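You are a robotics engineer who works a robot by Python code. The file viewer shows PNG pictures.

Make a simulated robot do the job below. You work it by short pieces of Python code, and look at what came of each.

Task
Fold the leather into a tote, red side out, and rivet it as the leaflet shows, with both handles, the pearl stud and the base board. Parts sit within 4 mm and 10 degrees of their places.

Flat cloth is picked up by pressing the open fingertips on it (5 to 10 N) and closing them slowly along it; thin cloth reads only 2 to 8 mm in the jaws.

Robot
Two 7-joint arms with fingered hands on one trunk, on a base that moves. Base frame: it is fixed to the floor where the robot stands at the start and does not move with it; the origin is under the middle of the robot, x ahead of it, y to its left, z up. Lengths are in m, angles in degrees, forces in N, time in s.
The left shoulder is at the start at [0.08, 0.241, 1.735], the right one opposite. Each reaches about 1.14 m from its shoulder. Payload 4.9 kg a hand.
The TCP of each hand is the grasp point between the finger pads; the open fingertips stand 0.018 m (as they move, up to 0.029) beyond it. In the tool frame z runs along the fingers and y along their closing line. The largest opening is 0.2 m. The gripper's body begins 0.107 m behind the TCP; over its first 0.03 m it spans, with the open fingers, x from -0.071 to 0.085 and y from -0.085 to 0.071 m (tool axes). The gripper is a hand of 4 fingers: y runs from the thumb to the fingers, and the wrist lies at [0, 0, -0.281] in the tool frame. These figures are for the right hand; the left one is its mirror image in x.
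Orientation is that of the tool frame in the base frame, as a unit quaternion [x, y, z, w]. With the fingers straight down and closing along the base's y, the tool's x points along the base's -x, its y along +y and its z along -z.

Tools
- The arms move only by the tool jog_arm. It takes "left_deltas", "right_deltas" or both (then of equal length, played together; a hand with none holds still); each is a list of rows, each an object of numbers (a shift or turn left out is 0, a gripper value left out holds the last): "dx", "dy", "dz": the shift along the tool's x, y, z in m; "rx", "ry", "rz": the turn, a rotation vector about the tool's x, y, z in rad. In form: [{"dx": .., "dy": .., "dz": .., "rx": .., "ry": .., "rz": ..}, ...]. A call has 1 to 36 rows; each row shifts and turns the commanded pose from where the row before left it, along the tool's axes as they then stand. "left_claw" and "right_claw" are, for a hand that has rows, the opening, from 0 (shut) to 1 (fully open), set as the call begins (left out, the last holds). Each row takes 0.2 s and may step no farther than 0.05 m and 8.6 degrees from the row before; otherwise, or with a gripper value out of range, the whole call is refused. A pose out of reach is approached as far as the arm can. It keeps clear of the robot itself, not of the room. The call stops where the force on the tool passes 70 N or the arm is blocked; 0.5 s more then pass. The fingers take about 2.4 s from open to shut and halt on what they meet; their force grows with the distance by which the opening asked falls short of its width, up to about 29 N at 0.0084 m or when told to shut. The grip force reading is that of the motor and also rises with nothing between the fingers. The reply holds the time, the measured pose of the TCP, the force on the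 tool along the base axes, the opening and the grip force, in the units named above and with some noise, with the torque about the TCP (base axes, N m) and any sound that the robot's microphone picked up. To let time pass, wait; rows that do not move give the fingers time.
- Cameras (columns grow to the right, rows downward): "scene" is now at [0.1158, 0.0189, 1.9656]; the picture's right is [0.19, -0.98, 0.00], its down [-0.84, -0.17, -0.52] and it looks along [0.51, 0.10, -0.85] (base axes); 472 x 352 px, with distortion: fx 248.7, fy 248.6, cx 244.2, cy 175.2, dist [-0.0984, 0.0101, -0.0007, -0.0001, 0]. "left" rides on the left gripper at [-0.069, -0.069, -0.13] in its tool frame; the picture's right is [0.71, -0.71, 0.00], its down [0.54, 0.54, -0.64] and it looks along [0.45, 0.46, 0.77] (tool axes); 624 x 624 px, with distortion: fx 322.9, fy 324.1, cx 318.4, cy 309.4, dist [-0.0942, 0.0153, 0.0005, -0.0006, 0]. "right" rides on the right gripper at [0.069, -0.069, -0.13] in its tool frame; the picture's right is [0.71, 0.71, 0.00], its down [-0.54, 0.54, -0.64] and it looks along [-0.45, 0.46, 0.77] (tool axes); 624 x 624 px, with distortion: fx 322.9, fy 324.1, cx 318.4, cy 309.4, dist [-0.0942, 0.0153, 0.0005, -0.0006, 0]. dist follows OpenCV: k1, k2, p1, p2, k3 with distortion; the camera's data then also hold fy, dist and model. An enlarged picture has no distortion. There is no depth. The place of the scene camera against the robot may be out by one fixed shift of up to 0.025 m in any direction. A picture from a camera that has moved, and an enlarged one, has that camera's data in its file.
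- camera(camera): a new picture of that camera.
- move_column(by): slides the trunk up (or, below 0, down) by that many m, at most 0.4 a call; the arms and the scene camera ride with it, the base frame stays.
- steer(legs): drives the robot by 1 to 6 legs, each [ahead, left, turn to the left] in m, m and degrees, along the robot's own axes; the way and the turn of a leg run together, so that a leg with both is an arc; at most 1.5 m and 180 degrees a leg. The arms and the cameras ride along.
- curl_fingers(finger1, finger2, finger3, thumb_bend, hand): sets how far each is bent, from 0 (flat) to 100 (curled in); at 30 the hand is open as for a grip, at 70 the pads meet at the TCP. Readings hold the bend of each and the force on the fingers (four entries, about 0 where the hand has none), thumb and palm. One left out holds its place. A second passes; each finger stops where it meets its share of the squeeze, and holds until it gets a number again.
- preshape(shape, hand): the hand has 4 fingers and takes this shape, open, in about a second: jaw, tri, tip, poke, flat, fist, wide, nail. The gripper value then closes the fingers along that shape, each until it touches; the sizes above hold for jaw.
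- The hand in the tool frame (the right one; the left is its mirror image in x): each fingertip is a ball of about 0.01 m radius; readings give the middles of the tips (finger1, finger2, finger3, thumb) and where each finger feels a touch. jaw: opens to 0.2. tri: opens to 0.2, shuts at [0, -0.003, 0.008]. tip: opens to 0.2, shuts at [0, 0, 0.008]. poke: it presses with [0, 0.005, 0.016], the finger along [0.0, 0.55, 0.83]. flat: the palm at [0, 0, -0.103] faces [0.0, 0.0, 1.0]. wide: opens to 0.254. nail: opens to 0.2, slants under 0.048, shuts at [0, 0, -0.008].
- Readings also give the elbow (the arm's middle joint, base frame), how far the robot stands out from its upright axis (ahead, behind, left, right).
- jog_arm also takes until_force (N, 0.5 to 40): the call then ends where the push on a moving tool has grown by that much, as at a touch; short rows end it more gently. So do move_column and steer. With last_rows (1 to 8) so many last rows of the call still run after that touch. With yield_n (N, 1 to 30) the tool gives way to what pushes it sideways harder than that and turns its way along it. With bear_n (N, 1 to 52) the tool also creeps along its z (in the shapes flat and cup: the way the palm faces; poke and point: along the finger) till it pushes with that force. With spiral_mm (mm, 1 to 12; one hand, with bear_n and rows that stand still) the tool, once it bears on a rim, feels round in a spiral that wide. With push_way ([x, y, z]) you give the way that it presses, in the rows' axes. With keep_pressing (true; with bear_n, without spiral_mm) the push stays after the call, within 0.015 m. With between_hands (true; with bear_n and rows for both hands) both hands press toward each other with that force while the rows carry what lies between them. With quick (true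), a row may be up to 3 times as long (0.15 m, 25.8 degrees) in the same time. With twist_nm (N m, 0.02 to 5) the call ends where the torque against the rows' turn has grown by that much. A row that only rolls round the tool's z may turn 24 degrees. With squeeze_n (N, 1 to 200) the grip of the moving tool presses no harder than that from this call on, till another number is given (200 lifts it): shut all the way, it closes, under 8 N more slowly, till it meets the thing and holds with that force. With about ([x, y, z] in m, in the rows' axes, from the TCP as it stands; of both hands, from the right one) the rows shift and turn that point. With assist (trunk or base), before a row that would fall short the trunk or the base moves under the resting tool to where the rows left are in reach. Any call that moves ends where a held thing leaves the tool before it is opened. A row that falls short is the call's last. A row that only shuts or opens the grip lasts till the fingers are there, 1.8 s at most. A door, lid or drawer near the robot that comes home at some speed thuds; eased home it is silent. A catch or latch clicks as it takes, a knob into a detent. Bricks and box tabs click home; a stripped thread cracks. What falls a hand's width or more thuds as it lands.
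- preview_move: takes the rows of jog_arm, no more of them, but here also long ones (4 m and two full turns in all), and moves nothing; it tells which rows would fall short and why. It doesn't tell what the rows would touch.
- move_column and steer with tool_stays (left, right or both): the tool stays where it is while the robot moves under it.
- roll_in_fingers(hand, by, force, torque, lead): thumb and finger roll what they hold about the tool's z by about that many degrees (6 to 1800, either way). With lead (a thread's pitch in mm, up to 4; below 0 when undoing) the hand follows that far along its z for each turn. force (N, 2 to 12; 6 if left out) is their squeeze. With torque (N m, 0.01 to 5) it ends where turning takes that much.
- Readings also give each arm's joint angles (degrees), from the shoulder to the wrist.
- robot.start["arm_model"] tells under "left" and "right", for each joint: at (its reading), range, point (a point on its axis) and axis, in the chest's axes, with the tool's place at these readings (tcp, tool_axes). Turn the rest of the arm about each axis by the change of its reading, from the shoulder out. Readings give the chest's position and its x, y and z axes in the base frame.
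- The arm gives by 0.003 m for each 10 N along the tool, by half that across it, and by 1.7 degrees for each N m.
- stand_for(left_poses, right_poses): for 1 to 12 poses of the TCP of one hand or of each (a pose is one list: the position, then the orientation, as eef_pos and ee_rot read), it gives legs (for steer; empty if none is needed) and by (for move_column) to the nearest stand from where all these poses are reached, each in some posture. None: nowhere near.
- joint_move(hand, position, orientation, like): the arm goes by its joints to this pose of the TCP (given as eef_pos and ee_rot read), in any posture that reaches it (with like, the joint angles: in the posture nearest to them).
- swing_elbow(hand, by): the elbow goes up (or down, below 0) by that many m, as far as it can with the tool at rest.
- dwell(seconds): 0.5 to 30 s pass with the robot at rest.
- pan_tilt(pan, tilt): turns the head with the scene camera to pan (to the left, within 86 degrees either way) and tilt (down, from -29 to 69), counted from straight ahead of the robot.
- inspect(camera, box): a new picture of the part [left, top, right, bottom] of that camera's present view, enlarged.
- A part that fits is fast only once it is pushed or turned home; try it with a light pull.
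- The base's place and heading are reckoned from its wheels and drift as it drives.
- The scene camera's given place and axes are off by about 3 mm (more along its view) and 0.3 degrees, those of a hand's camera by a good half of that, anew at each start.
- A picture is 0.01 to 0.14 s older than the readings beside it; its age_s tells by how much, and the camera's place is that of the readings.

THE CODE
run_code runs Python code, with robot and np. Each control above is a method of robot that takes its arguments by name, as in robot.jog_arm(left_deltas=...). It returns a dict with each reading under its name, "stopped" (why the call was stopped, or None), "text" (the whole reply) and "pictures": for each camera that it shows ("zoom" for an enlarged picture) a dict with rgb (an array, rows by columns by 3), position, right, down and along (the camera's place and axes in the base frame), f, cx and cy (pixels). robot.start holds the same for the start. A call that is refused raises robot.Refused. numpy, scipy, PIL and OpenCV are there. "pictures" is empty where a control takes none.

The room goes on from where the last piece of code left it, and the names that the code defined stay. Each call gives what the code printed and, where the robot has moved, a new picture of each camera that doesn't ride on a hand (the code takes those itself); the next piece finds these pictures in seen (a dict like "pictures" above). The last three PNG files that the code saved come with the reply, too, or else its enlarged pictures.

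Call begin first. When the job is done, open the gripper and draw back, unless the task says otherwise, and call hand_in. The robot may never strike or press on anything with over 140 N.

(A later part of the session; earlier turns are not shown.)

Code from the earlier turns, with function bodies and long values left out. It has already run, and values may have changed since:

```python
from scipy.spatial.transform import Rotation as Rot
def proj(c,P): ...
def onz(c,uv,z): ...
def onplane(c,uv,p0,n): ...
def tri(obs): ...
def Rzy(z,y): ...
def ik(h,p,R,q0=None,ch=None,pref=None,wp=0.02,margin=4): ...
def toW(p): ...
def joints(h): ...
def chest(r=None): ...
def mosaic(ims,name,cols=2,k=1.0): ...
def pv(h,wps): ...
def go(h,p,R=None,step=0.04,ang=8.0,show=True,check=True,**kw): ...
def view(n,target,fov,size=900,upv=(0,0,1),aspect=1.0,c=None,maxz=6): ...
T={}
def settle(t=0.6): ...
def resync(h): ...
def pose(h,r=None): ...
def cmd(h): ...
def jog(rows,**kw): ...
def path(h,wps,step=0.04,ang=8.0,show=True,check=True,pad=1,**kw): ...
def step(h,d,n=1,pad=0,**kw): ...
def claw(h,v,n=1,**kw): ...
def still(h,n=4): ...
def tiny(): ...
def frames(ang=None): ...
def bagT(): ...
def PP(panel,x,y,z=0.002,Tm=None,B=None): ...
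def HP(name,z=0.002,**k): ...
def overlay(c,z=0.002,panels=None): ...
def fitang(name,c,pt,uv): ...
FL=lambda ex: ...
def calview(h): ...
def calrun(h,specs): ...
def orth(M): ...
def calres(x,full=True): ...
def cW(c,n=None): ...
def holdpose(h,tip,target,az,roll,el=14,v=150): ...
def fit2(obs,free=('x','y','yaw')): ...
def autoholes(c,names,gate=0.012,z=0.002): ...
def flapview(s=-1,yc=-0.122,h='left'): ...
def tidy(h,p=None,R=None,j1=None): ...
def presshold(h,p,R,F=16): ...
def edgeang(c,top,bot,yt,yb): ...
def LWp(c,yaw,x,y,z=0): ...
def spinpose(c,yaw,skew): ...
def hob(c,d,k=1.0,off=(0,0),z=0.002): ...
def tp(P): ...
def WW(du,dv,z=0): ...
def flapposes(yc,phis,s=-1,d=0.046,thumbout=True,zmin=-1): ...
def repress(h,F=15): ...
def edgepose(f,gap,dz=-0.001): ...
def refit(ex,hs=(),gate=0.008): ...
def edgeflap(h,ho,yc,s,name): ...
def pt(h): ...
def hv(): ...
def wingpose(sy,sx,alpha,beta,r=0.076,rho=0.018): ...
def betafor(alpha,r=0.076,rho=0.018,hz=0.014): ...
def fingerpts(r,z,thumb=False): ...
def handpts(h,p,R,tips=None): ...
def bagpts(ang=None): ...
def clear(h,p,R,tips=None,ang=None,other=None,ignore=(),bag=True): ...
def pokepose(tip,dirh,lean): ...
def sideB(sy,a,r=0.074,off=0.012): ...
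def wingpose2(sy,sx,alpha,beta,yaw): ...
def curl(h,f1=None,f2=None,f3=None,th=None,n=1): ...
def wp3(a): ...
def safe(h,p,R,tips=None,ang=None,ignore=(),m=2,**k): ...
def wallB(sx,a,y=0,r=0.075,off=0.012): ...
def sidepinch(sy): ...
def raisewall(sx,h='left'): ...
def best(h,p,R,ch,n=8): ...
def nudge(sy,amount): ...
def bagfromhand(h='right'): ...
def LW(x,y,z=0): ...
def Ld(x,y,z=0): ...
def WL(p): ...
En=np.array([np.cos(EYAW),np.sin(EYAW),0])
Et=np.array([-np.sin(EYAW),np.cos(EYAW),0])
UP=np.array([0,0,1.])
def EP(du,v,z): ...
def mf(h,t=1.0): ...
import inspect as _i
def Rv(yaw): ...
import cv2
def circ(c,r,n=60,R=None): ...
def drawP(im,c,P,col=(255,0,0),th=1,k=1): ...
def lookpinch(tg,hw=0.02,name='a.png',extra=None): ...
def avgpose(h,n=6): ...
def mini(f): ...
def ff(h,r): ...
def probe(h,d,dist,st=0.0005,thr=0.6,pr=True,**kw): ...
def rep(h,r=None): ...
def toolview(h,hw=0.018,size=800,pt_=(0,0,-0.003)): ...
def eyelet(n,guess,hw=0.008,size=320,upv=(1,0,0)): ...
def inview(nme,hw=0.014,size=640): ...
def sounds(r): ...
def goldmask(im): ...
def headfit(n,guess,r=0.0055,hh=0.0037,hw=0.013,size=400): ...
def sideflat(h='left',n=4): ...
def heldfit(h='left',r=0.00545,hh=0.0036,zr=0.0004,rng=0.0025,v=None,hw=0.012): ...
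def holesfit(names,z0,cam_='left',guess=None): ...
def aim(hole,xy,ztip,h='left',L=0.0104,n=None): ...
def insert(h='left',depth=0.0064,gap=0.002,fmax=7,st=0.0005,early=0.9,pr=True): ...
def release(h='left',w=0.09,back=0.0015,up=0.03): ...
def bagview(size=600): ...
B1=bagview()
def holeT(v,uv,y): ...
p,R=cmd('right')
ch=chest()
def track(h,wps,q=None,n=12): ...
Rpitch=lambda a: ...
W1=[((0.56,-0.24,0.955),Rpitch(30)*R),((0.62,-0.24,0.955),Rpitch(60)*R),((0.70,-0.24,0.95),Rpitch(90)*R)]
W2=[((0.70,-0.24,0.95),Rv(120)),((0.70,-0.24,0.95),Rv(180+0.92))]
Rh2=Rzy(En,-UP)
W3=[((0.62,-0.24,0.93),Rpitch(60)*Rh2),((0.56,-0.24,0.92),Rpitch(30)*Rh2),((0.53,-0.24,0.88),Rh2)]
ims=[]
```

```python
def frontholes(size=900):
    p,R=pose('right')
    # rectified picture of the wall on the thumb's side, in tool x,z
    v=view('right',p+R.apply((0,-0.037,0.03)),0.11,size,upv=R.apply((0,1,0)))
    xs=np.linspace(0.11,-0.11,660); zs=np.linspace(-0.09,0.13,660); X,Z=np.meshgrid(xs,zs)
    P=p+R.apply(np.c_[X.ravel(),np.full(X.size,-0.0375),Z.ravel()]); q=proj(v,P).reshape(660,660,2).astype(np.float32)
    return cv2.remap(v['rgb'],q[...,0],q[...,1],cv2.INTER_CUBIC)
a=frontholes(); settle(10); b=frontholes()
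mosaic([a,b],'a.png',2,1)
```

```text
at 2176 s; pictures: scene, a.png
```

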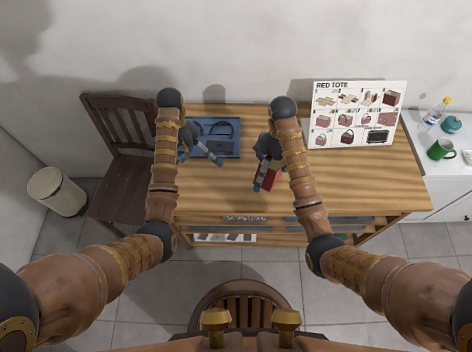

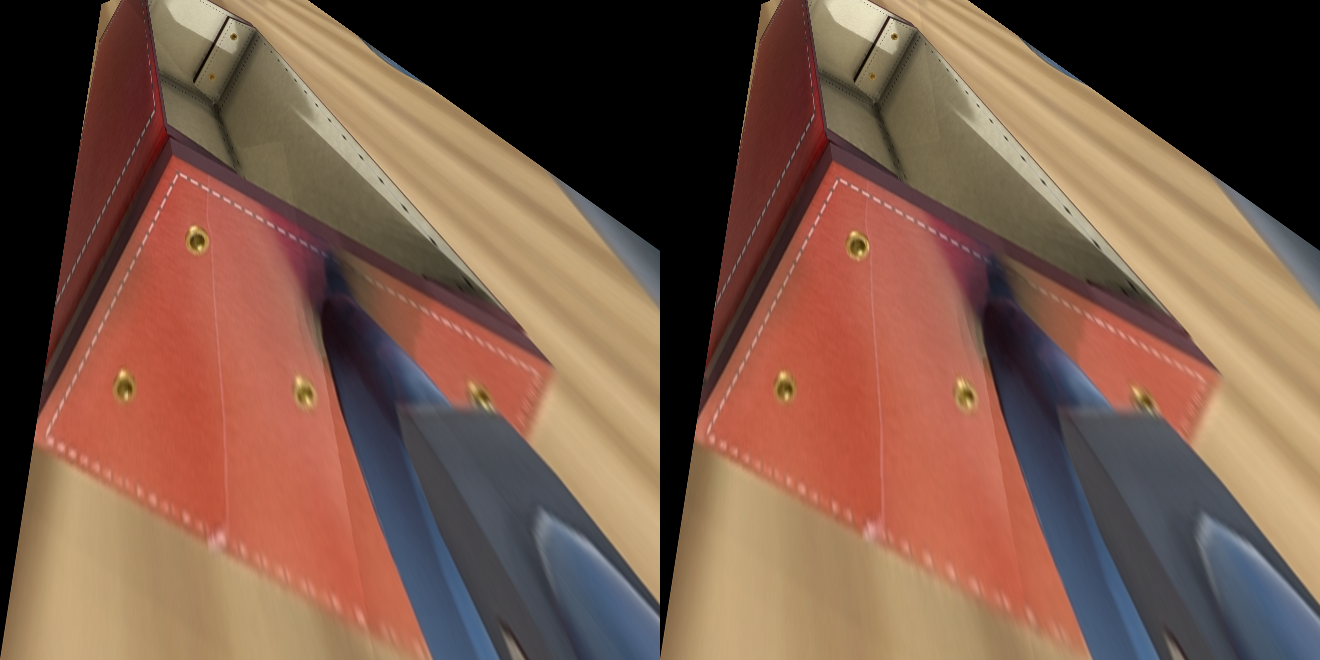

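```python
Rup=Rv(180.92)
path('right',[((0.70,-0.25,0.95),Rv(120)),((0.70,-0.25,0.95),Rup)],step=0.02,ang=6,show=False); print(joints('right'))
a=frontholes()
Rt=Rup*Rot.from_euler('y',-27.5,degrees=True)
go('right',(0.69,-0.25,0.945),Rt,ang=3,show=False); print(joints('right')); settle(0.5)
b=frontholes(); mosaic([a,b],'a.png',2,1); rep('right')
```

```text
[   4.9   17.1  -21.3   94.4    6.8 -110.2 -161.9]
[  11.1   12.2  -12.2   95.    31.  -103.9 -170.9]
p [ 0.6897 -0.25    0.945 ] w 0.07 gf 2.9 ff [0.  2.9 0.1 0.  2.8 0. ] F [-0.14  0.07 -1.18] touch [None, [0.0016, 0.0358, 0.0079], None, [-0.0001, -0.0388, 0.0074]] snd []
    tips [[0.1316, -0.0002, -0.0017], [0.0011, 0.0427, 0.0082], [-0.1315, -0.0005, -0.0034], [0.0001, -0.0466, 0.0083]]
at 2184 s; pictures: scene, a.png
```

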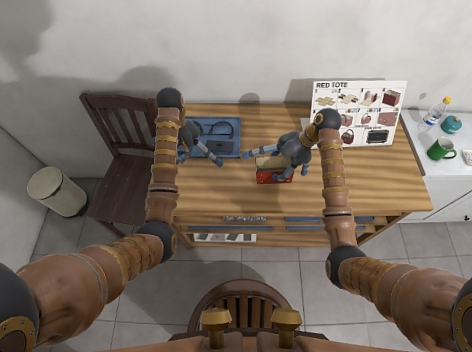

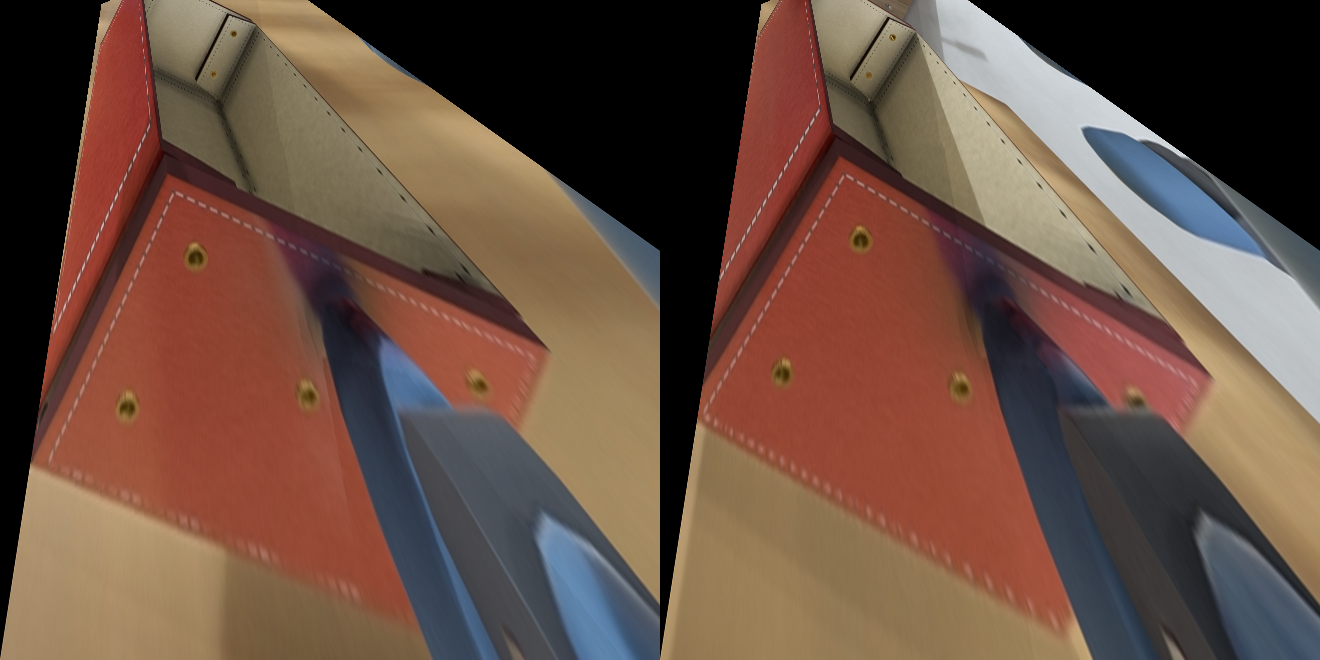

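```python
go('right',(0.69,-0.25,0.921),Rt,step=0.006,show=False)
F0=mf('right',0.8); print(F0)
for i in range(20):
    r=step('right',(0,0,-0.001),1,3); F=toW(r['right_mean force']); 
    if F[2]>0.8: break
print(cmd('right')[0],F)
p,R=cmd('right'); pc=p+R.apply((0,0,0.008))
for k in range(1,8):
    Rk=Rup*Rot.from_euler('y',-27.5*(1-k/7),degrees=True)
    pk=pc-[0,0,0.0012*k]-Rk.apply((0,0,0.008))
    r=go('right',pk,Rk,ang=2,show=False,pad=3); print(k,np.round(toW(r['right_mean force']),1),ff('right',r),joints('right')[-1])
a=frontholes(); b=bagview(660)['rgb']; mosaic([a,b],'a.png',2,1); rep('right')
```

```text
[ 0.036   0.2128 -0.5   ]
[ 0.6905 -0.25    0.9056] [0.787  0.2417 0.98  ]
1 [ 2.  -0.7  2.3] [0.1 2.6 0.  0.1 4.4 0.1] -170.8
2 [2.  0.1 2.9] [0.1 2.8 0.1 0.  4.6 0. ] -169.0
3 [ 0.4 -0.6  4.8] [0.  3.8 0.  0.  4.2 0. ] -167.3
4 [1.  0.4 4.6] [0.  3.5 0.  0.  4.8 0. ] -165.6
5 [ 1.1 -0.2  4.5] [0.1 3.6 0.  0.  4.3 0. ] -163.8
6 [1.1 0.5 4.3] [0.1 3.2 0.  0.  4.3 0.1] -162.1
7 [ 1.3 -0.2  4.9] [0.  3.1 0.  0.1 4.1 0. ] -160.6
p [ 0.6905 -0.2464  0.8981] w 0.0699 gf 2.8 ff [0.1 3.2 0.1 0.  4.1 0. ] F [ 1.05 -0.06  4.51] touch [None, [0.0005, 0.0346, 0.0079], None, [-0.0005, -0.0392, 0.0076]] snd []
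    tips [[0.1316, -0.0002, -0.0017], [0.0001, 0.0432, 0.0087], [-0.1315, -0.0005, -0.0034], [0.0008, -0.0469, 0.0075]]
at 2209 s; pictures: scene, a.png
```

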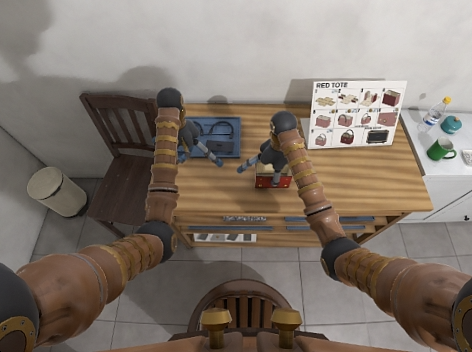

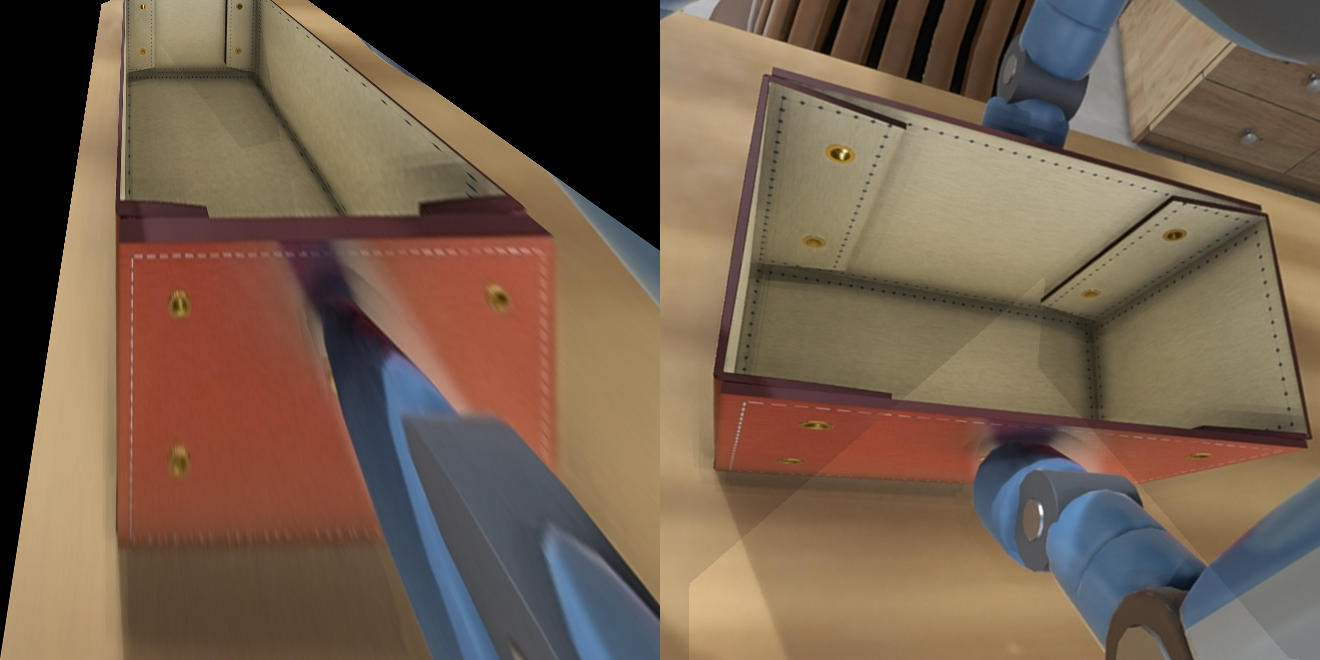

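```python
step('right',(0,0,0.02),8,1); resync('right')
W3=[((0.68,-0.24,0.925),Rup),((0.62,-0.24,0.93),Rpitch(60)*Rh2),((0.56,-0.24,0.92),Rpitch(30)*Rh2),(EP(-0.026,-0.24,0.07),Rh2)]
print(pv('right',W3)[:100])
for w in W3:
    go('right',w[0],w[1],step=0.015,ang=4,show=False); print(joints('right'))
settle(0.5); rep('right')
a=frontholes(); b=bagview(660)['rgb']; mosaic([a,b],'a.png',2,1)
```

```text
every row is in reach
right fingertips at the last pose, as now bent (base frame): [[0.633, -0.137, 
[   9.4   14.4  -28.2   95.1    6.9 -107.7 -160.1]
[  11.   -13.7  -27.1  118.   -13.6  -76.4 -166.5]
[ -17.4  -31.6  -10.2  115.6  -48.   -35.  -129.1]
[ -29.3  -28.5   -8.4   88.5 -126.   -47.5  -47.9]
p [ 0.5303 -0.24    0.8898] w 0.0675 gf 3.1 ff [0.1 3.7 0.  0.1 2.8 0. ] F [ 0.13  0.17 -1.14] touch [None, [0.0001, 0.0343, 0.009], None, [-0.0008, -0.0394, 0.0087]] snd []
    tips [[0.1316, -0.0002, -0.0017], [0.0001, 0.0422, 0.0077], [-0.1315, -0.0005, -0.0034], [-0.0007, -0.0467, 0.009]]
at 2220 s; pictures: scene, a.png
```

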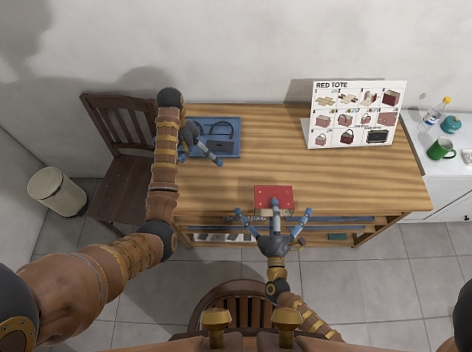

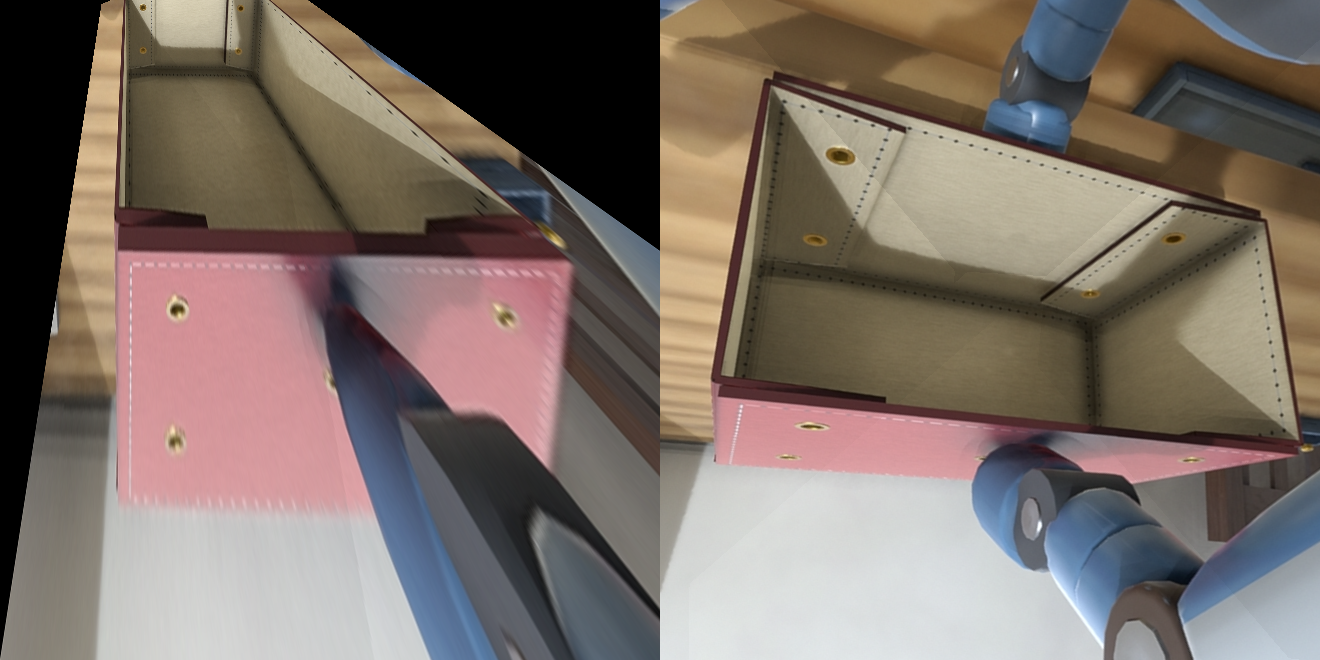

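```python
go('right',EP(-0.025,-0.24,0.050),Rh2,step=0.006,show=False)
print(mf('right',0.8))
for i in range(24):
    r=step('right',(0,0,-0.0005),1,3); F=toW(r['right_mean force']); print(np.round(cmd('right')[0],4),np.round(F,1),ff('right',r))
    if F[2]>0.9: break
go('left',(0.66,-0.15,0.955),Rv(0),show=False); settle(0.5)
a=view('left',(0.565,-0.22,0.897),0.07,700,upv=(1,0,0)); b=view('right',(0.55,-0.24,0.865),0.1,700)
mosaic([a['rgb'],b['rgb']],'a.png',2,1)
```

```text
[-0.0268  0.1417 -0.78  ]
[ 0.5318 -0.2409  0.8695] [-0.1 -0.1 -0.9] [0.1 3.7 0.1 0.  2.9 0. ]
[ 0.5317 -0.2409  0.869 ] [-0.3 -0.  -1. ] [0.  3.5 0.1 0.1 2.8 0. ]
[ 0.5317 -0.241   0.8684] [-0.2  0.2 -1. ] [0.1 3.5 0.  0.  2.8 0.1]
[ 0.5317 -0.241   0.868 ] [ 0.2  0.1 -0.5] [0.  3.5 0.  0.1 2.8 0.1]
[ 0.5317 -0.241   0.8674] [ 0.4  0.  -0.8] [0.  3.4 0.1 0.1 2.8 0. ]
[ 0.5317 -0.2411  0.8669] [-0.1  0.1 -0.8] [0.1 3.8 0.  0.  3.  0. ]
[ 0.5317 -0.241   0.8665] [-0.2 -0.1 -1.2] [0.  3.8 0.1 0.1 3.2 0.1]
[ 0.5316 -0.2411  0.866 ] [ 0.1 -0.  -0.8] [0.  3.9 0.  0.1 3.1 0. ]
[ 0.5317 -0.2411  0.8655] [ 0.2 -0.2 -0.6] [0.1 3.8 0.  0.  3.1 0.1]
[ 0.5317 -0.2411  0.8651] [-0.1  0.1 -1. ] [0.  3.8 0.  0.1 3.1 0.1]
[ 0.5318 -0.2411  0.8646] [-0.1 -0.  -0.7] [0.  3.7 0.  0.1 3.1 0. ]
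[ 0.5318 -0.2412  0.8641] [ 0.3 -0.3 -0.6] [0.  3.6 0.1 0.  2.8 0.1]
[ 0.5318 -0.2412  0.8636] [ 0.1  0.  -1.2] [0.1 3.6 0.1 0.  2.8 0. ]
[ 0.5318 -0.2412  0.8631] [-0.3 -0.3 -0.5] [0.1 3.2 0.  0.  2.3 0. ]
[ 0.5317 -0.2412  0.8626] [-0.2 -0.  -0.9] [0.  3.2 0.  0.1 2.4 0. ]
[ 0.5317 -0.2412  0.8621] [-0.1  0.  -0.7] [0.  3.2 0.1 0.1 2.4 0. ]
[ 0.5317 -0.2413  0.8617] [-0.3  0.1  0. ] [0.1 3.1 0.  0.  2.6 0. ]
[ 0.5316 -0.2412  0.8612] [-0.1 -0.3 -0.1] [0.  2.9 0.  0.  3.2 0. ]
[ 0.5316 -0.2412  0.8608] [ 0.4 -0.4  0.6] [0.  3.  0.  0.  3.6 0.1]
[ 0.5316 -0.2411  0.8603] [-1.1 -0.2  1.6] [0.  2.6 0.1 0.1 4.1 0. ]
at 2243 s; pictures: scene, a.png
```

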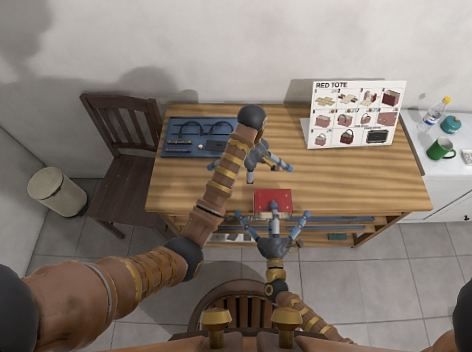

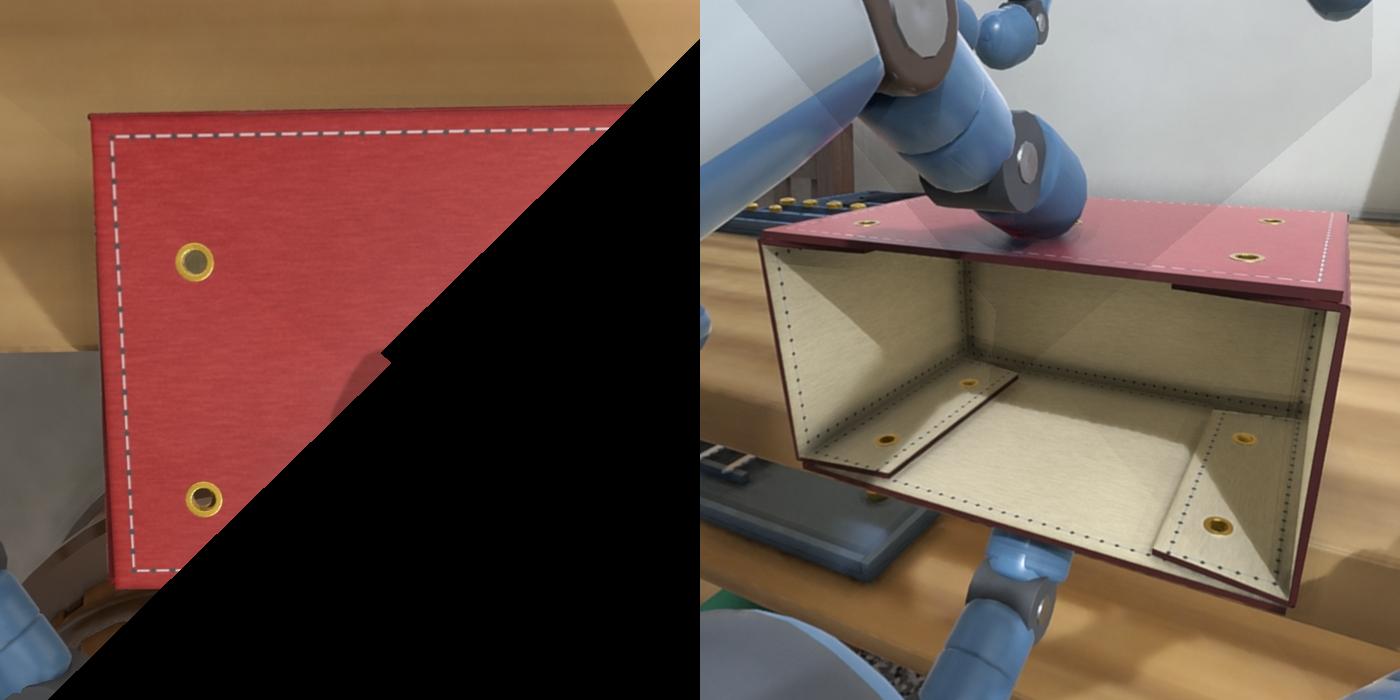

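```python
lo=onz(a,(194,262),0.897); to=onz(a,(204,499),0.897); print(lo,to)
e_h=(to-lo)/np.linalg.norm(to-lo); e_w=np.cross((0,0,1),e_h); e_w*=-np.sign(e_w[1])
HG={'lo+':lo,'top+':to,'lo-':lo+0.102*e_w,'top-':to+0.102*e_w,'mid':(lo+to)/2+0.051*e_w}
OB={k:[] for k in HG}; ims=[]
for nme in ['lo+','lo-']:
    h=HG[nme]
    go('left',(h[0]+0.069,h[1]+0.069,0.94),Rv(0),show=False); settle(0.6)
    for k in HG:
        try: v,uv,e,out=eyelet('left',HG[k],0.008,480)
        except Exception as ex: continue
        if uv is not None: OB[k].append((v,uv)); print(nme,k,onz(v,uv,0.897))
        if k==nme: ims.append(out)
for k in OB:
    if len(OB[k])>1: print(k,tri(OB[k]))
mosaic(ims,'a.png',2,1.3)
```

```text
[ 0.5824 -0.1893  0.897 ] [ 0.534  -0.1902  0.897 ]
lo+ lo+ [ 0.5823 -0.1897  0.897 ]
lo- lo+ [ 0.5816 -0.1883  0.897 ]
lo- top+ [ 0.5331 -0.1895  0.897 ]
lo- lo- [ 0.5833 -0.2918  0.897 ]
lo- mid [ 0.5581 -0.2406  0.897 ]
lo+ (array([ 0.582 , -0.1897,  0.8993]), [array([ 0.2, 10.7]), array([ -0.2, -10.6])])
at 2246 s; pictures: scene, a.png
```

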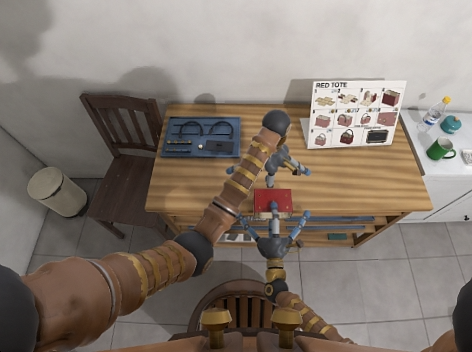

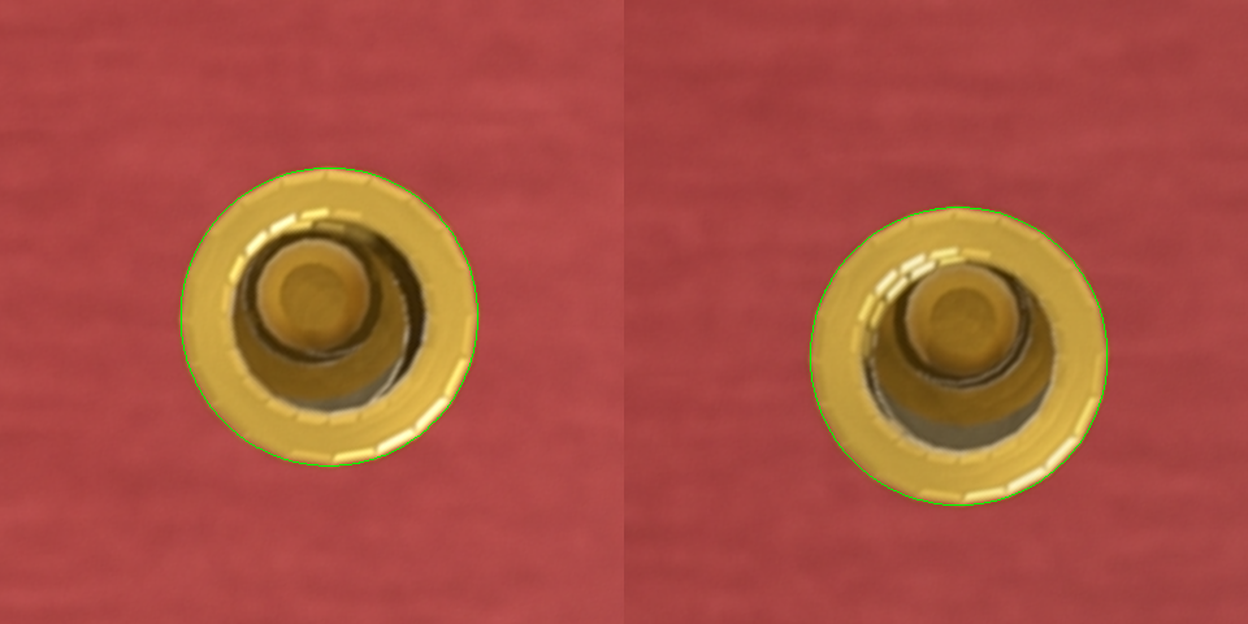

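```python
for k in HG:
    if OB[k]: HG[k]=onz(*OB[k][-1],0.8993)
HG['top-']=HG['top+']+HG['lo-']-HG['lo+']; print(HG)
def fetch(nm,yaw,r=0.0055,hh=0.0037,w=0.085,zt=0.8425,sq=5):
    Rp=Rv(yaw); p=T[nm]
    p0=cmd('left')[0]
    go('left',(p[0]-0.03,p[1]-0.03,max(p0[2],0.92)),Rp,show=False,claw=w)
    go('left',(p[0],p[1],0.89),Rp,step=0.015,show=False)
    go('left',(p[0],p[1],0.876),Rp,step=0.004,show=False); settle(0.5)
    q,ar,out,v=headfit('left',p,r,hh); print('head',q,ar,cmd('left')[0])
    assert 0.85<ar<1.1 and np.linalg.norm(q-p)<0.004
    p0=cmd('left')[0]
    q=q+Rp.apply((0.0004,0,0))
    step('left',np.array([q[0],q[1],0.852])-p0,5); r_=step('left',(0,0,zt-0.852),5,2); rep('left',r_)
    assert ff('left',r_).sum()<1.0
    claw('left',0.0,3,squeeze_n=sq); rep('left')
    ims=[cv2.resize(out,(500,500)),toolview('left',0.016,500,(0,0,0.002))['rgb']]
    step('left',(0,0,0.004),5,2); r_=rep('left')
    ims.append(toolview('left',0.016,500,(0,0,0.002))['rgb'])
    ok=ff('left',r_)[1]>2.5 and ff('left',r_)[4]>2.5
    return ok,ims
ok,ims=fetch('s1',-22); print(ok); mosaic(ims,'a.png',3,1)
```

```text
{'lo+': array([ 0.5816, -0.1897,  0.8993]), 'top+': array([ 0.5338, -0.1909,  0.8993]), 'lo-': array([ 0.5833, -0.2918,  0.8993]), 'top-': array([ 0.5354, -0.293 ,  0.8993]), 'mid': array([ 0.5585, -0.2413,  0.8993])}
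head [0.8299 0.1897 0.844 ] 0.9527124834732504 [0.8299 0.1895 0.8764]
p [0.8297 0.1899 0.8423] w 0.0184 gf 0.0 ff [0.  0.  0.1 0.  0.  0. ] F [-0.15  0.05 -0.64] touch None snd []
    tips [[-0.1452, 0.0001, -0.0131], [-0.0002, 0.019, -0.0078], [0.1454, 0.0004, -0.0124], [-0.0003, -0.0177, -0.008]]
p [0.8297 0.1899 0.8423] w 0.0029 gf 5.5 ff [0.1 5.2 0.  0.  5.4 0.1] F [-0.13 -0.72  0.47] touch [None, [0.0011, 0.0057, 0.0012], None, [0.0, -0.0046, 0.0005]] snd []
    tips [[-0.1307, -0.0004, -0.0012], [-0.0003, 0.012, -0.0068], [0.1221, -0.0002, 0.0045], [0.0, -0.0115, -0.0064]]
p [0.8298 0.1899 0.8463] w 0.0028 gf 4.8 ff [0.  5.1 0.  0.  4.8 0. ] F [ 0.2  -0.91  0.22] touch [None, [0.0003, 0.0054, 0.0005], None, [-0.0009, -0.0045, 0.0007]] snd []
    tips [[-0.1307, -0.0004, -0.0012], [-0.0003, 0.012, -0.0068], [0.1221, -0.0002, 0.0045], [0.0002, -0.0115, -0.0068]]
True
at 2261 s; pictures: scene, a.png
```

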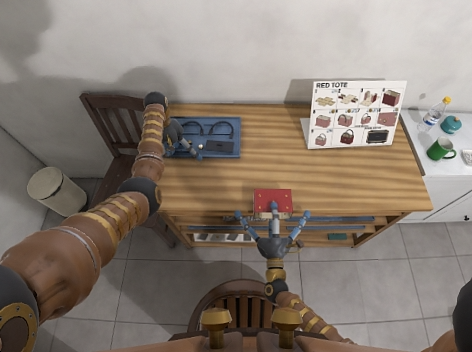

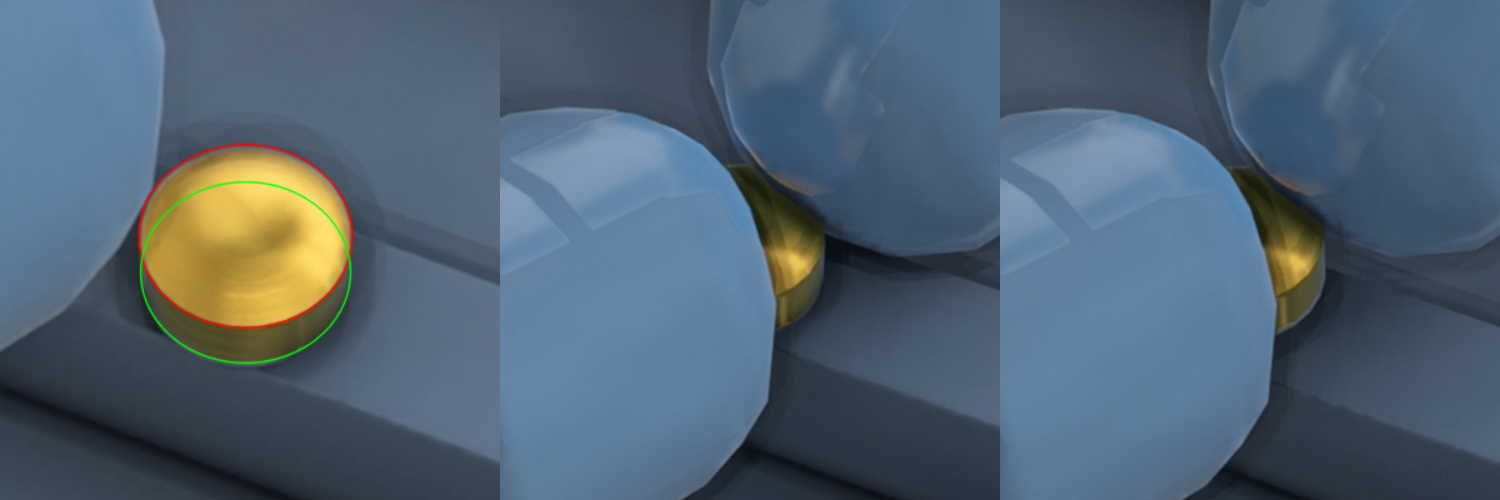

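```python
step('left',(0,0,-0.004),5,2); claw('left',0.085,3); step('left',(0,0,-0.0009),1,2)
claw('left',0.0,3,squeeze_n=5); rep('left')
ims=[toolview('left',0.016,500,(0,0,0.002))['rgb']]
step('left',(0,0,0.005),5,2); rep('left'); sideflat()
ims.append(toolview('left',0.016,500,(0,0,0.002))['rgb'])
xy,o=heldfit(); print(xy); ims.append(cv2.resize(o,(500,500))); mosaic(ims,'a.png',3,1)
```

```text
p [0.8298 0.1901 0.8417] w 0.0037 gf 5.6 ff [0.  5.2 0.  0.  4.4 0. ] F [ 0.63 -0.44  1.06] touch [None, [-0.0001, 0.0049, 0.0013], None, [0.0, -0.0053, -0.0003]] snd []
    tips [[-0.1222, 0.0001, 0.0028], [0.0006, 0.0114, -0.0077], [0.1221, 0.0002, 0.0033], [0.0003, -0.0114, -0.008]]
p [0.8299 0.1901 0.8467] w 0.0034 gf 5.5 ff [0.  4.1 0.  0.  3.9 0. ] F [0.23 0.26 0.  ] touch [None, [0.0001, 0.0055, 0.0005], None, [0.0001, -0.0062, 0.0014]] snd []
    tips [[-0.1211, 0.0004, 0.0036], [0.0004, 0.0107, -0.0063], [0.1208, 0.0, 0.0041], [0.0003, -0.0114, -0.008]]
bend [11.0, 74.0, 0.0, 64.0] [0.  3.9 0.1 0.  4.  0. ]
[ 0.0005 -0.0006]
at 2273 s; pictures: scene, a.png
```

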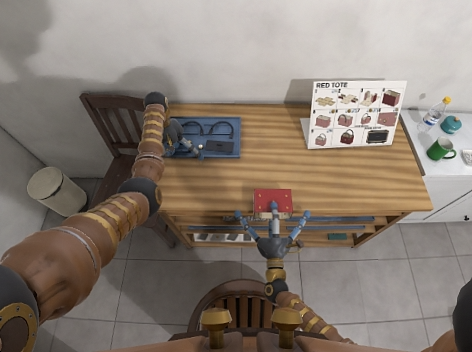

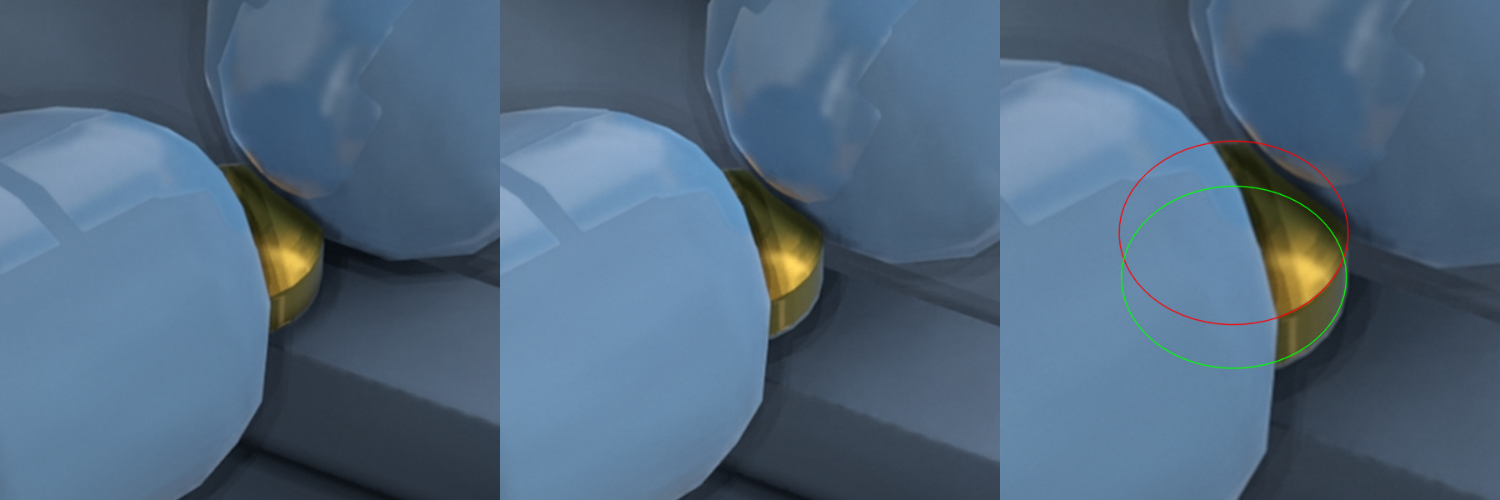

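```python
a=toolview('left',0.012,600,(0,0,0.002)); settle(10); b=toolview('left',0.012,600,(0,0,0.002))
print(heldfit(v=a)[0],heldfit(v=b)[0]); rep('left')
mosaic([a['rgb'],b['rgb']],'a.png',2,1)
```

```text
[ 0.0005 -0.0006] [ 0.0005 -0.0006]
p [0.8299 0.1901 0.8467] w 0.1227 gf 3.5 ff [0.  3.9 0.  0.  3.9 0. ] F [ 0.28 -0.14  0.05] touch [None, [0.0002, 0.0059, 0.0011], None, [-0.0003, -0.0054, 0.0011]] snd []
    tips [[-0.1367, -0.0001, -0.0085], [0.0004, 0.0107, -0.0063], [0.1404, -0.0003, -0.0107], [0.0003, -0.0114, -0.008]]
at 2284 s; pictures: scene, a.png
```

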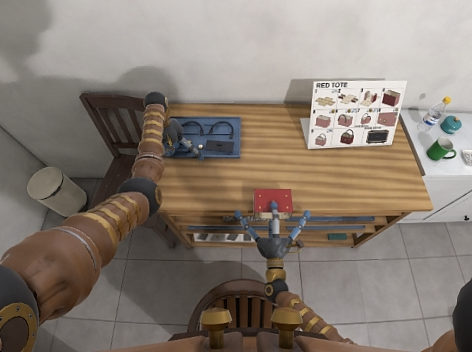

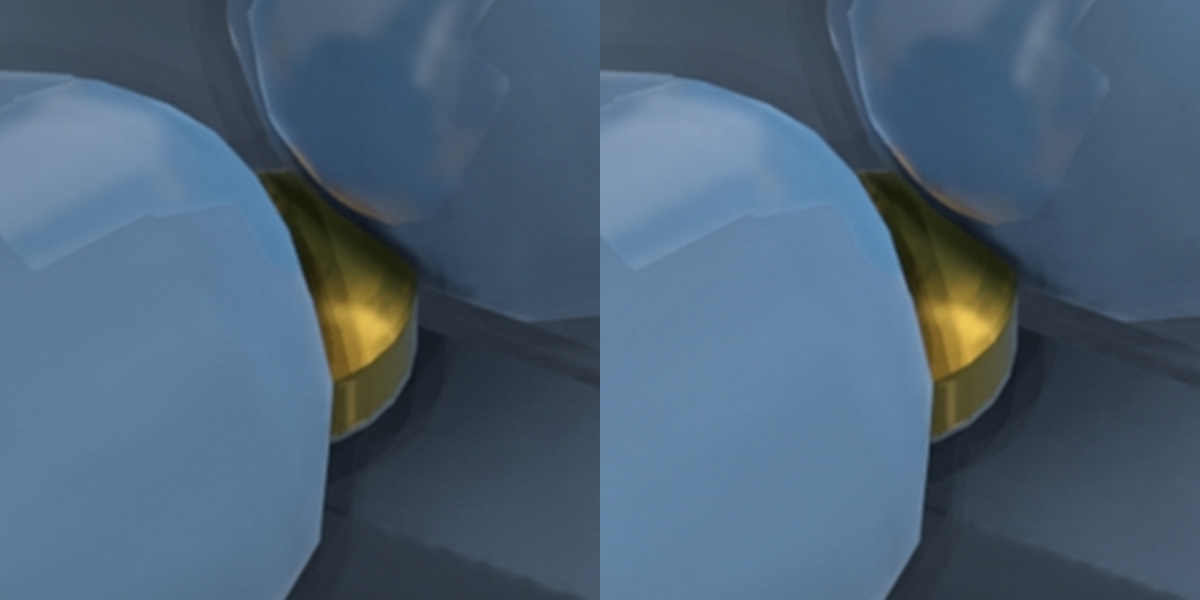

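```python
def holesfit2(names,z0,cam_='left'):
    obs={}; ims=[]
    for nme in names:
        try: v,uv,e,out=eyelet(cam_,HG[nme])
        except Exception as ex: continue
        ims.append(out)
        if uv is not None: obs[nme]=(v,uv)
    N={'lo+':(0,0.051),'lo-':(0,-0.051),'top+':(0.048,0.051),'top-':(0.048,-0.051),'mid':(0.024,0)}
    P={k:onz(v,uv,HG[k][2]) for k,(v,uv) in obs.items()}
    ks=list(P); num=den=0
    for i in range(len(ks)):
        for j in range(i):
            d0=np.linalg.norm(np.subtract(N[ks[i]],N[ks[j]])); d=np.linalg.norm(P[ks[i]]-P[ks[j]]); num+=d0*d; den+=d*d
    z=z0
    if den>0:
        cz=obs[ks[0]][0]['position'][2]; z=cz-(cz-z0)*num/den
    print('z fit',round(z,4),{k:np.round(P[k],4).tolist() for k in P})
    return obs,z,ims
def carry(hole,yaw,dz=0.041):
    step('left',(0,0,0.008),8,1); p,R=cmd('left')
    go('left',(p[0],p[1],hole[2]+dz),R,step=0.012,show=False)
    go('left',(hole[0],hole[1],hole[2]+dz),Rv(yaw),step=0.018,show=False); settle(0.5)
carry(HG['lo+'],-7); rep('left')
obs,z,ims=holesfit2(list(HG),0.8993)
xy,o=heldfit(zr=0.0008); print(xy,cmd('left')[0])
p,R=pose('left'); VR=view('right',p+R.apply((0,0,0.005)),0.012,320)
mosaic(ims+[cv2.resize(o,(320,320)),VR['rgb']],'a.png',4,1)
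```

```text
p [ 0.5828 -0.1914  0.9404] w 0.1227 gf 3.7 ff [0.  3.8 0.  0.1 3.8 0. ] F [-0.01  0.18  0.04] touch [None, [0.0003, 0.0051, 0.0004], None, [0.0002, -0.0061, 0.0011]] snd []
    tips [[-0.1367, -0.0001, -0.0085], [0.0004, 0.0107, -0.0063], [0.1404, -0.0003, -0.0107], [0.0003, -0.0114, -0.008]]
z fit 0.8992 {'lo+': [0.5819, -0.191, 0.8993], 'top+': [0.5338, -0.1922, 0.8993], 'lo-': [0.584, -0.2931, 0.8993], 'top-': [0.5357, -0.2938, 0.8993], 'mid': [0.5588, -0.2424, 0.8993]}
[ 0.0007 -0.0003] [ 0.5828 -0.1914  0.9404]
at 2296 s; pictures: scene, a.png
```

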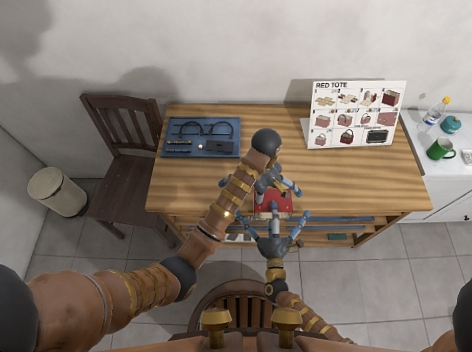

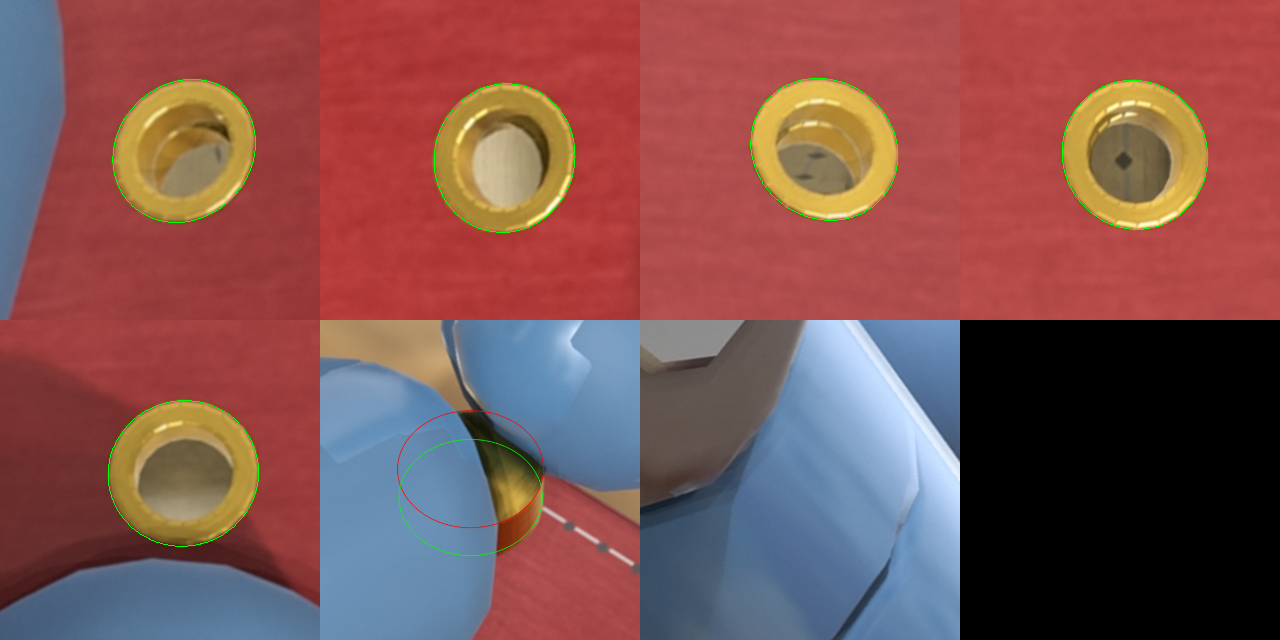

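```python
def insert(h='left',depth=0.0064,gap=0.002,fmax=7,st=0.0005,early=1.3,pr=True,rim=0.0025):
    r=still(h,4); f0=ff(h,r); F0=toW(r[h+'_mean force']); ax=cmd(h)[1].apply((0,0,1)); s=0
    while s<gap+depth+0.006:
        r=jog({h:[{'dz':st},{},{},{}]}); s+=st
        F=toW(r[h+'_mean force'])-F0; fa=-F@ax; df=np.abs(ff(h,r)-f0).sum(); sn=sounds(r)
        if pr and (df>0.55 or fa>0.8 or sn): print('in %.1f'%((s-gap)*1000),'F',np.round(F,1),'ff',ff(h,r),sn)
        if sn: return 'sound',s-gap,sn
        if s-gap<depth-0.0012 and (fa>2.0 or (s-gap<rim and df>early)): return 'early',s-gap,None
        if fa>fmax: return 'force',s-gap,None
    return 'none',s-gap,None
hole=onz(*obs['lo+'],0.8992)+[0,0.0002,0]
aim(hole,xy,0.002,L=0.0108)
p,R=pose('left')
ims=[toolview('left',0.016,500,(0,0,0.004))['rgb'],view('right',hole+[0,0,0.003],0.014,500)['rgb']]
res=insert(); print(res)
ims+=[toolview('left',0.016,500,(0,0,0.004))['rgb'],view('right',hole+[0,0,0.003],0.014,500)['rgb']]
mosaic(ims,'a.png',2,1)
```

```text
in 1.0 F [-0.3 -0.1 -0. ] ff [0.  3.6 0.1 0.  4.  0. ] []
in 6.5 F [-0.3 -0.3  1.6] ff [0.  4.8 0.  0.  4.4 0. ] []
in 7.0 F [ 0.1 -0.2  1.9] ff [0.1 4.8 0.  0.1 4.5 0.1] []
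in 7.5 F [-0.6  1.7  3.6] ff [0.  5.4 0.1 0.  6.1 0. ] ['heard: snap']
('sound', 0.007500000000000005, ['heard: snap'])
at 2316 s; pictures: scene, a.png
```

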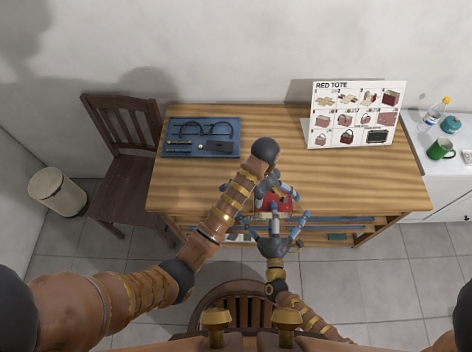

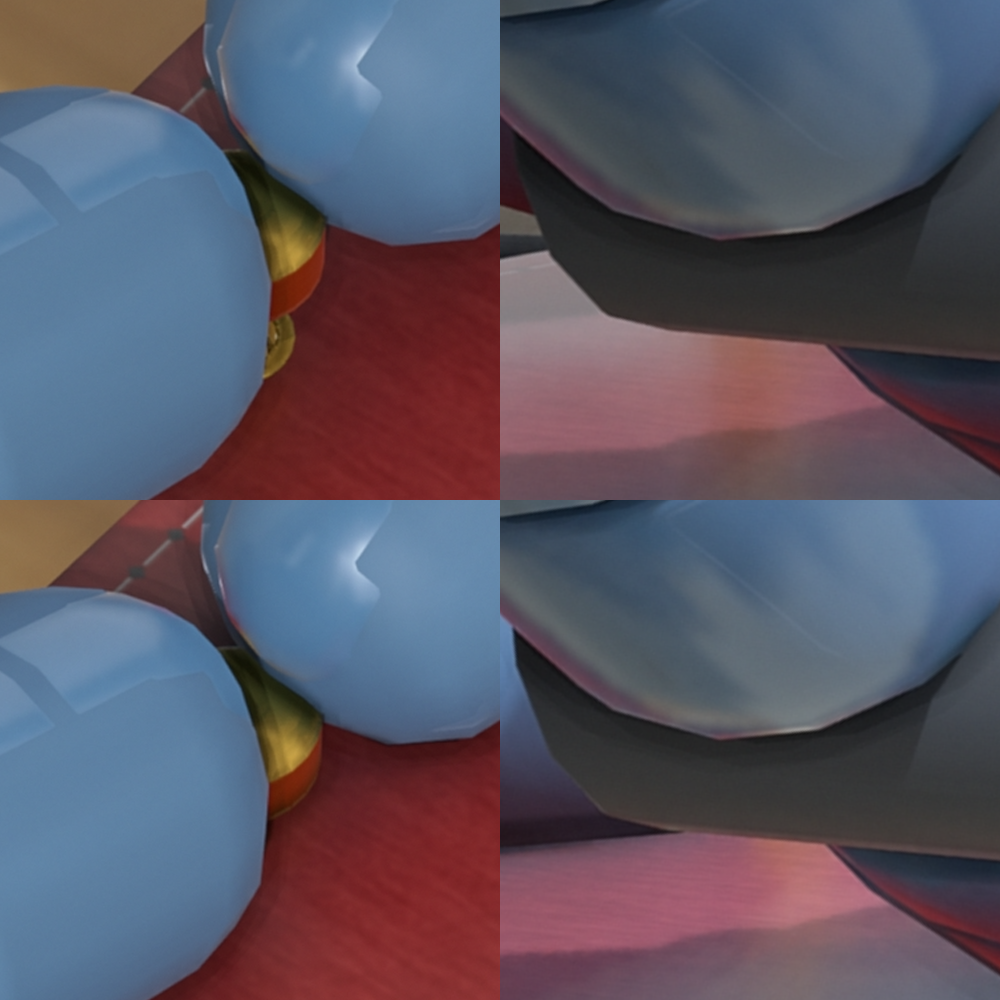

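```python
release(up=0.036); rep('right')
ok,ims=fetch('s0',-22,zt=0.842); print(ok)
if ok:
    sideflat(); xy,o=heldfit(zr=0.0006); print(xy); ims.append(cv2.resize(o,(500,500)))
mosaic(ims,'a.png',4,0.9)
```

```text
p [ 0.5316 -0.2411  0.8603] w 0.0705 gf 2.8 ff [0.1 2.8 0.1 0.  3.6 0. ] F [0.12 0.09 0.99] touch [None, [0.0006, 0.035, 0.0082], None, [0.0006, -0.0394, 0.008]] snd []
    tips [[0.1316, -0.0002, -0.0017], [-0.0007, 0.0432, 0.0085], [-0.1315, -0.0005, -0.0034], [0.0001, -0.0468, 0.0077]]
head [0.829  0.2213 0.844 ] 0.9400635461519575 [0.8302 0.221  0.8761]
p [0.8293 0.2215 0.8423] w 0.0171 gf 0.1 ff [0.  0.  0.  0.2 0.1 0.1] F [ 0.03  0.38 -0.02] touch None snd []
    tips [[-0.1457, -0.0007, -0.0129], [0.0, 0.0188, -0.0081], [0.1456, -0.001, -0.0128], [0.0002, -0.0178, -0.0076]]
p [0.8293 0.2215 0.8423] w 0.002 gf 4.7 ff [0.  6.3 0.  0.1 5.4 0. ] F [ 0.37 -0.32  1.27] touch [None, [0.0005, 0.0062, 0.0014], None, [-0.0003, -0.0059, 0.0016]] snd []
    tips [[-0.1303, -0.0004, -0.0015], [0.0002, 0.012, -0.0074], [0.1312, 0.0016, -0.0009], [0.0004, -0.0108, -0.0076]]
p [0.8293 0.2216 0.8463] w 0.0016 gf 4.7 ff [0.  5.3 0.1 0.1 5.1 0.1] F [-0.18 -0.26 -0.03] touch [None, [0.0001, 0.0045, 0.0025], None, [-0.0002, -0.0046, 0.0023]] snd []
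    tips [[-0.1303, -0.0004, -0.0015], [0.0002, 0.012, -0.0074], [0.1312, 0.0016, -0.0009], [0.0004, -0.0108, -0.0076]]
True
bend [15.0, 74.0, 10.0, 64.0] [0.1 5.3 0.1 0.1 5.2 0. ]
[ 0.0008 -0.0006]
at 2339 s; pictures: scene, a.png
```

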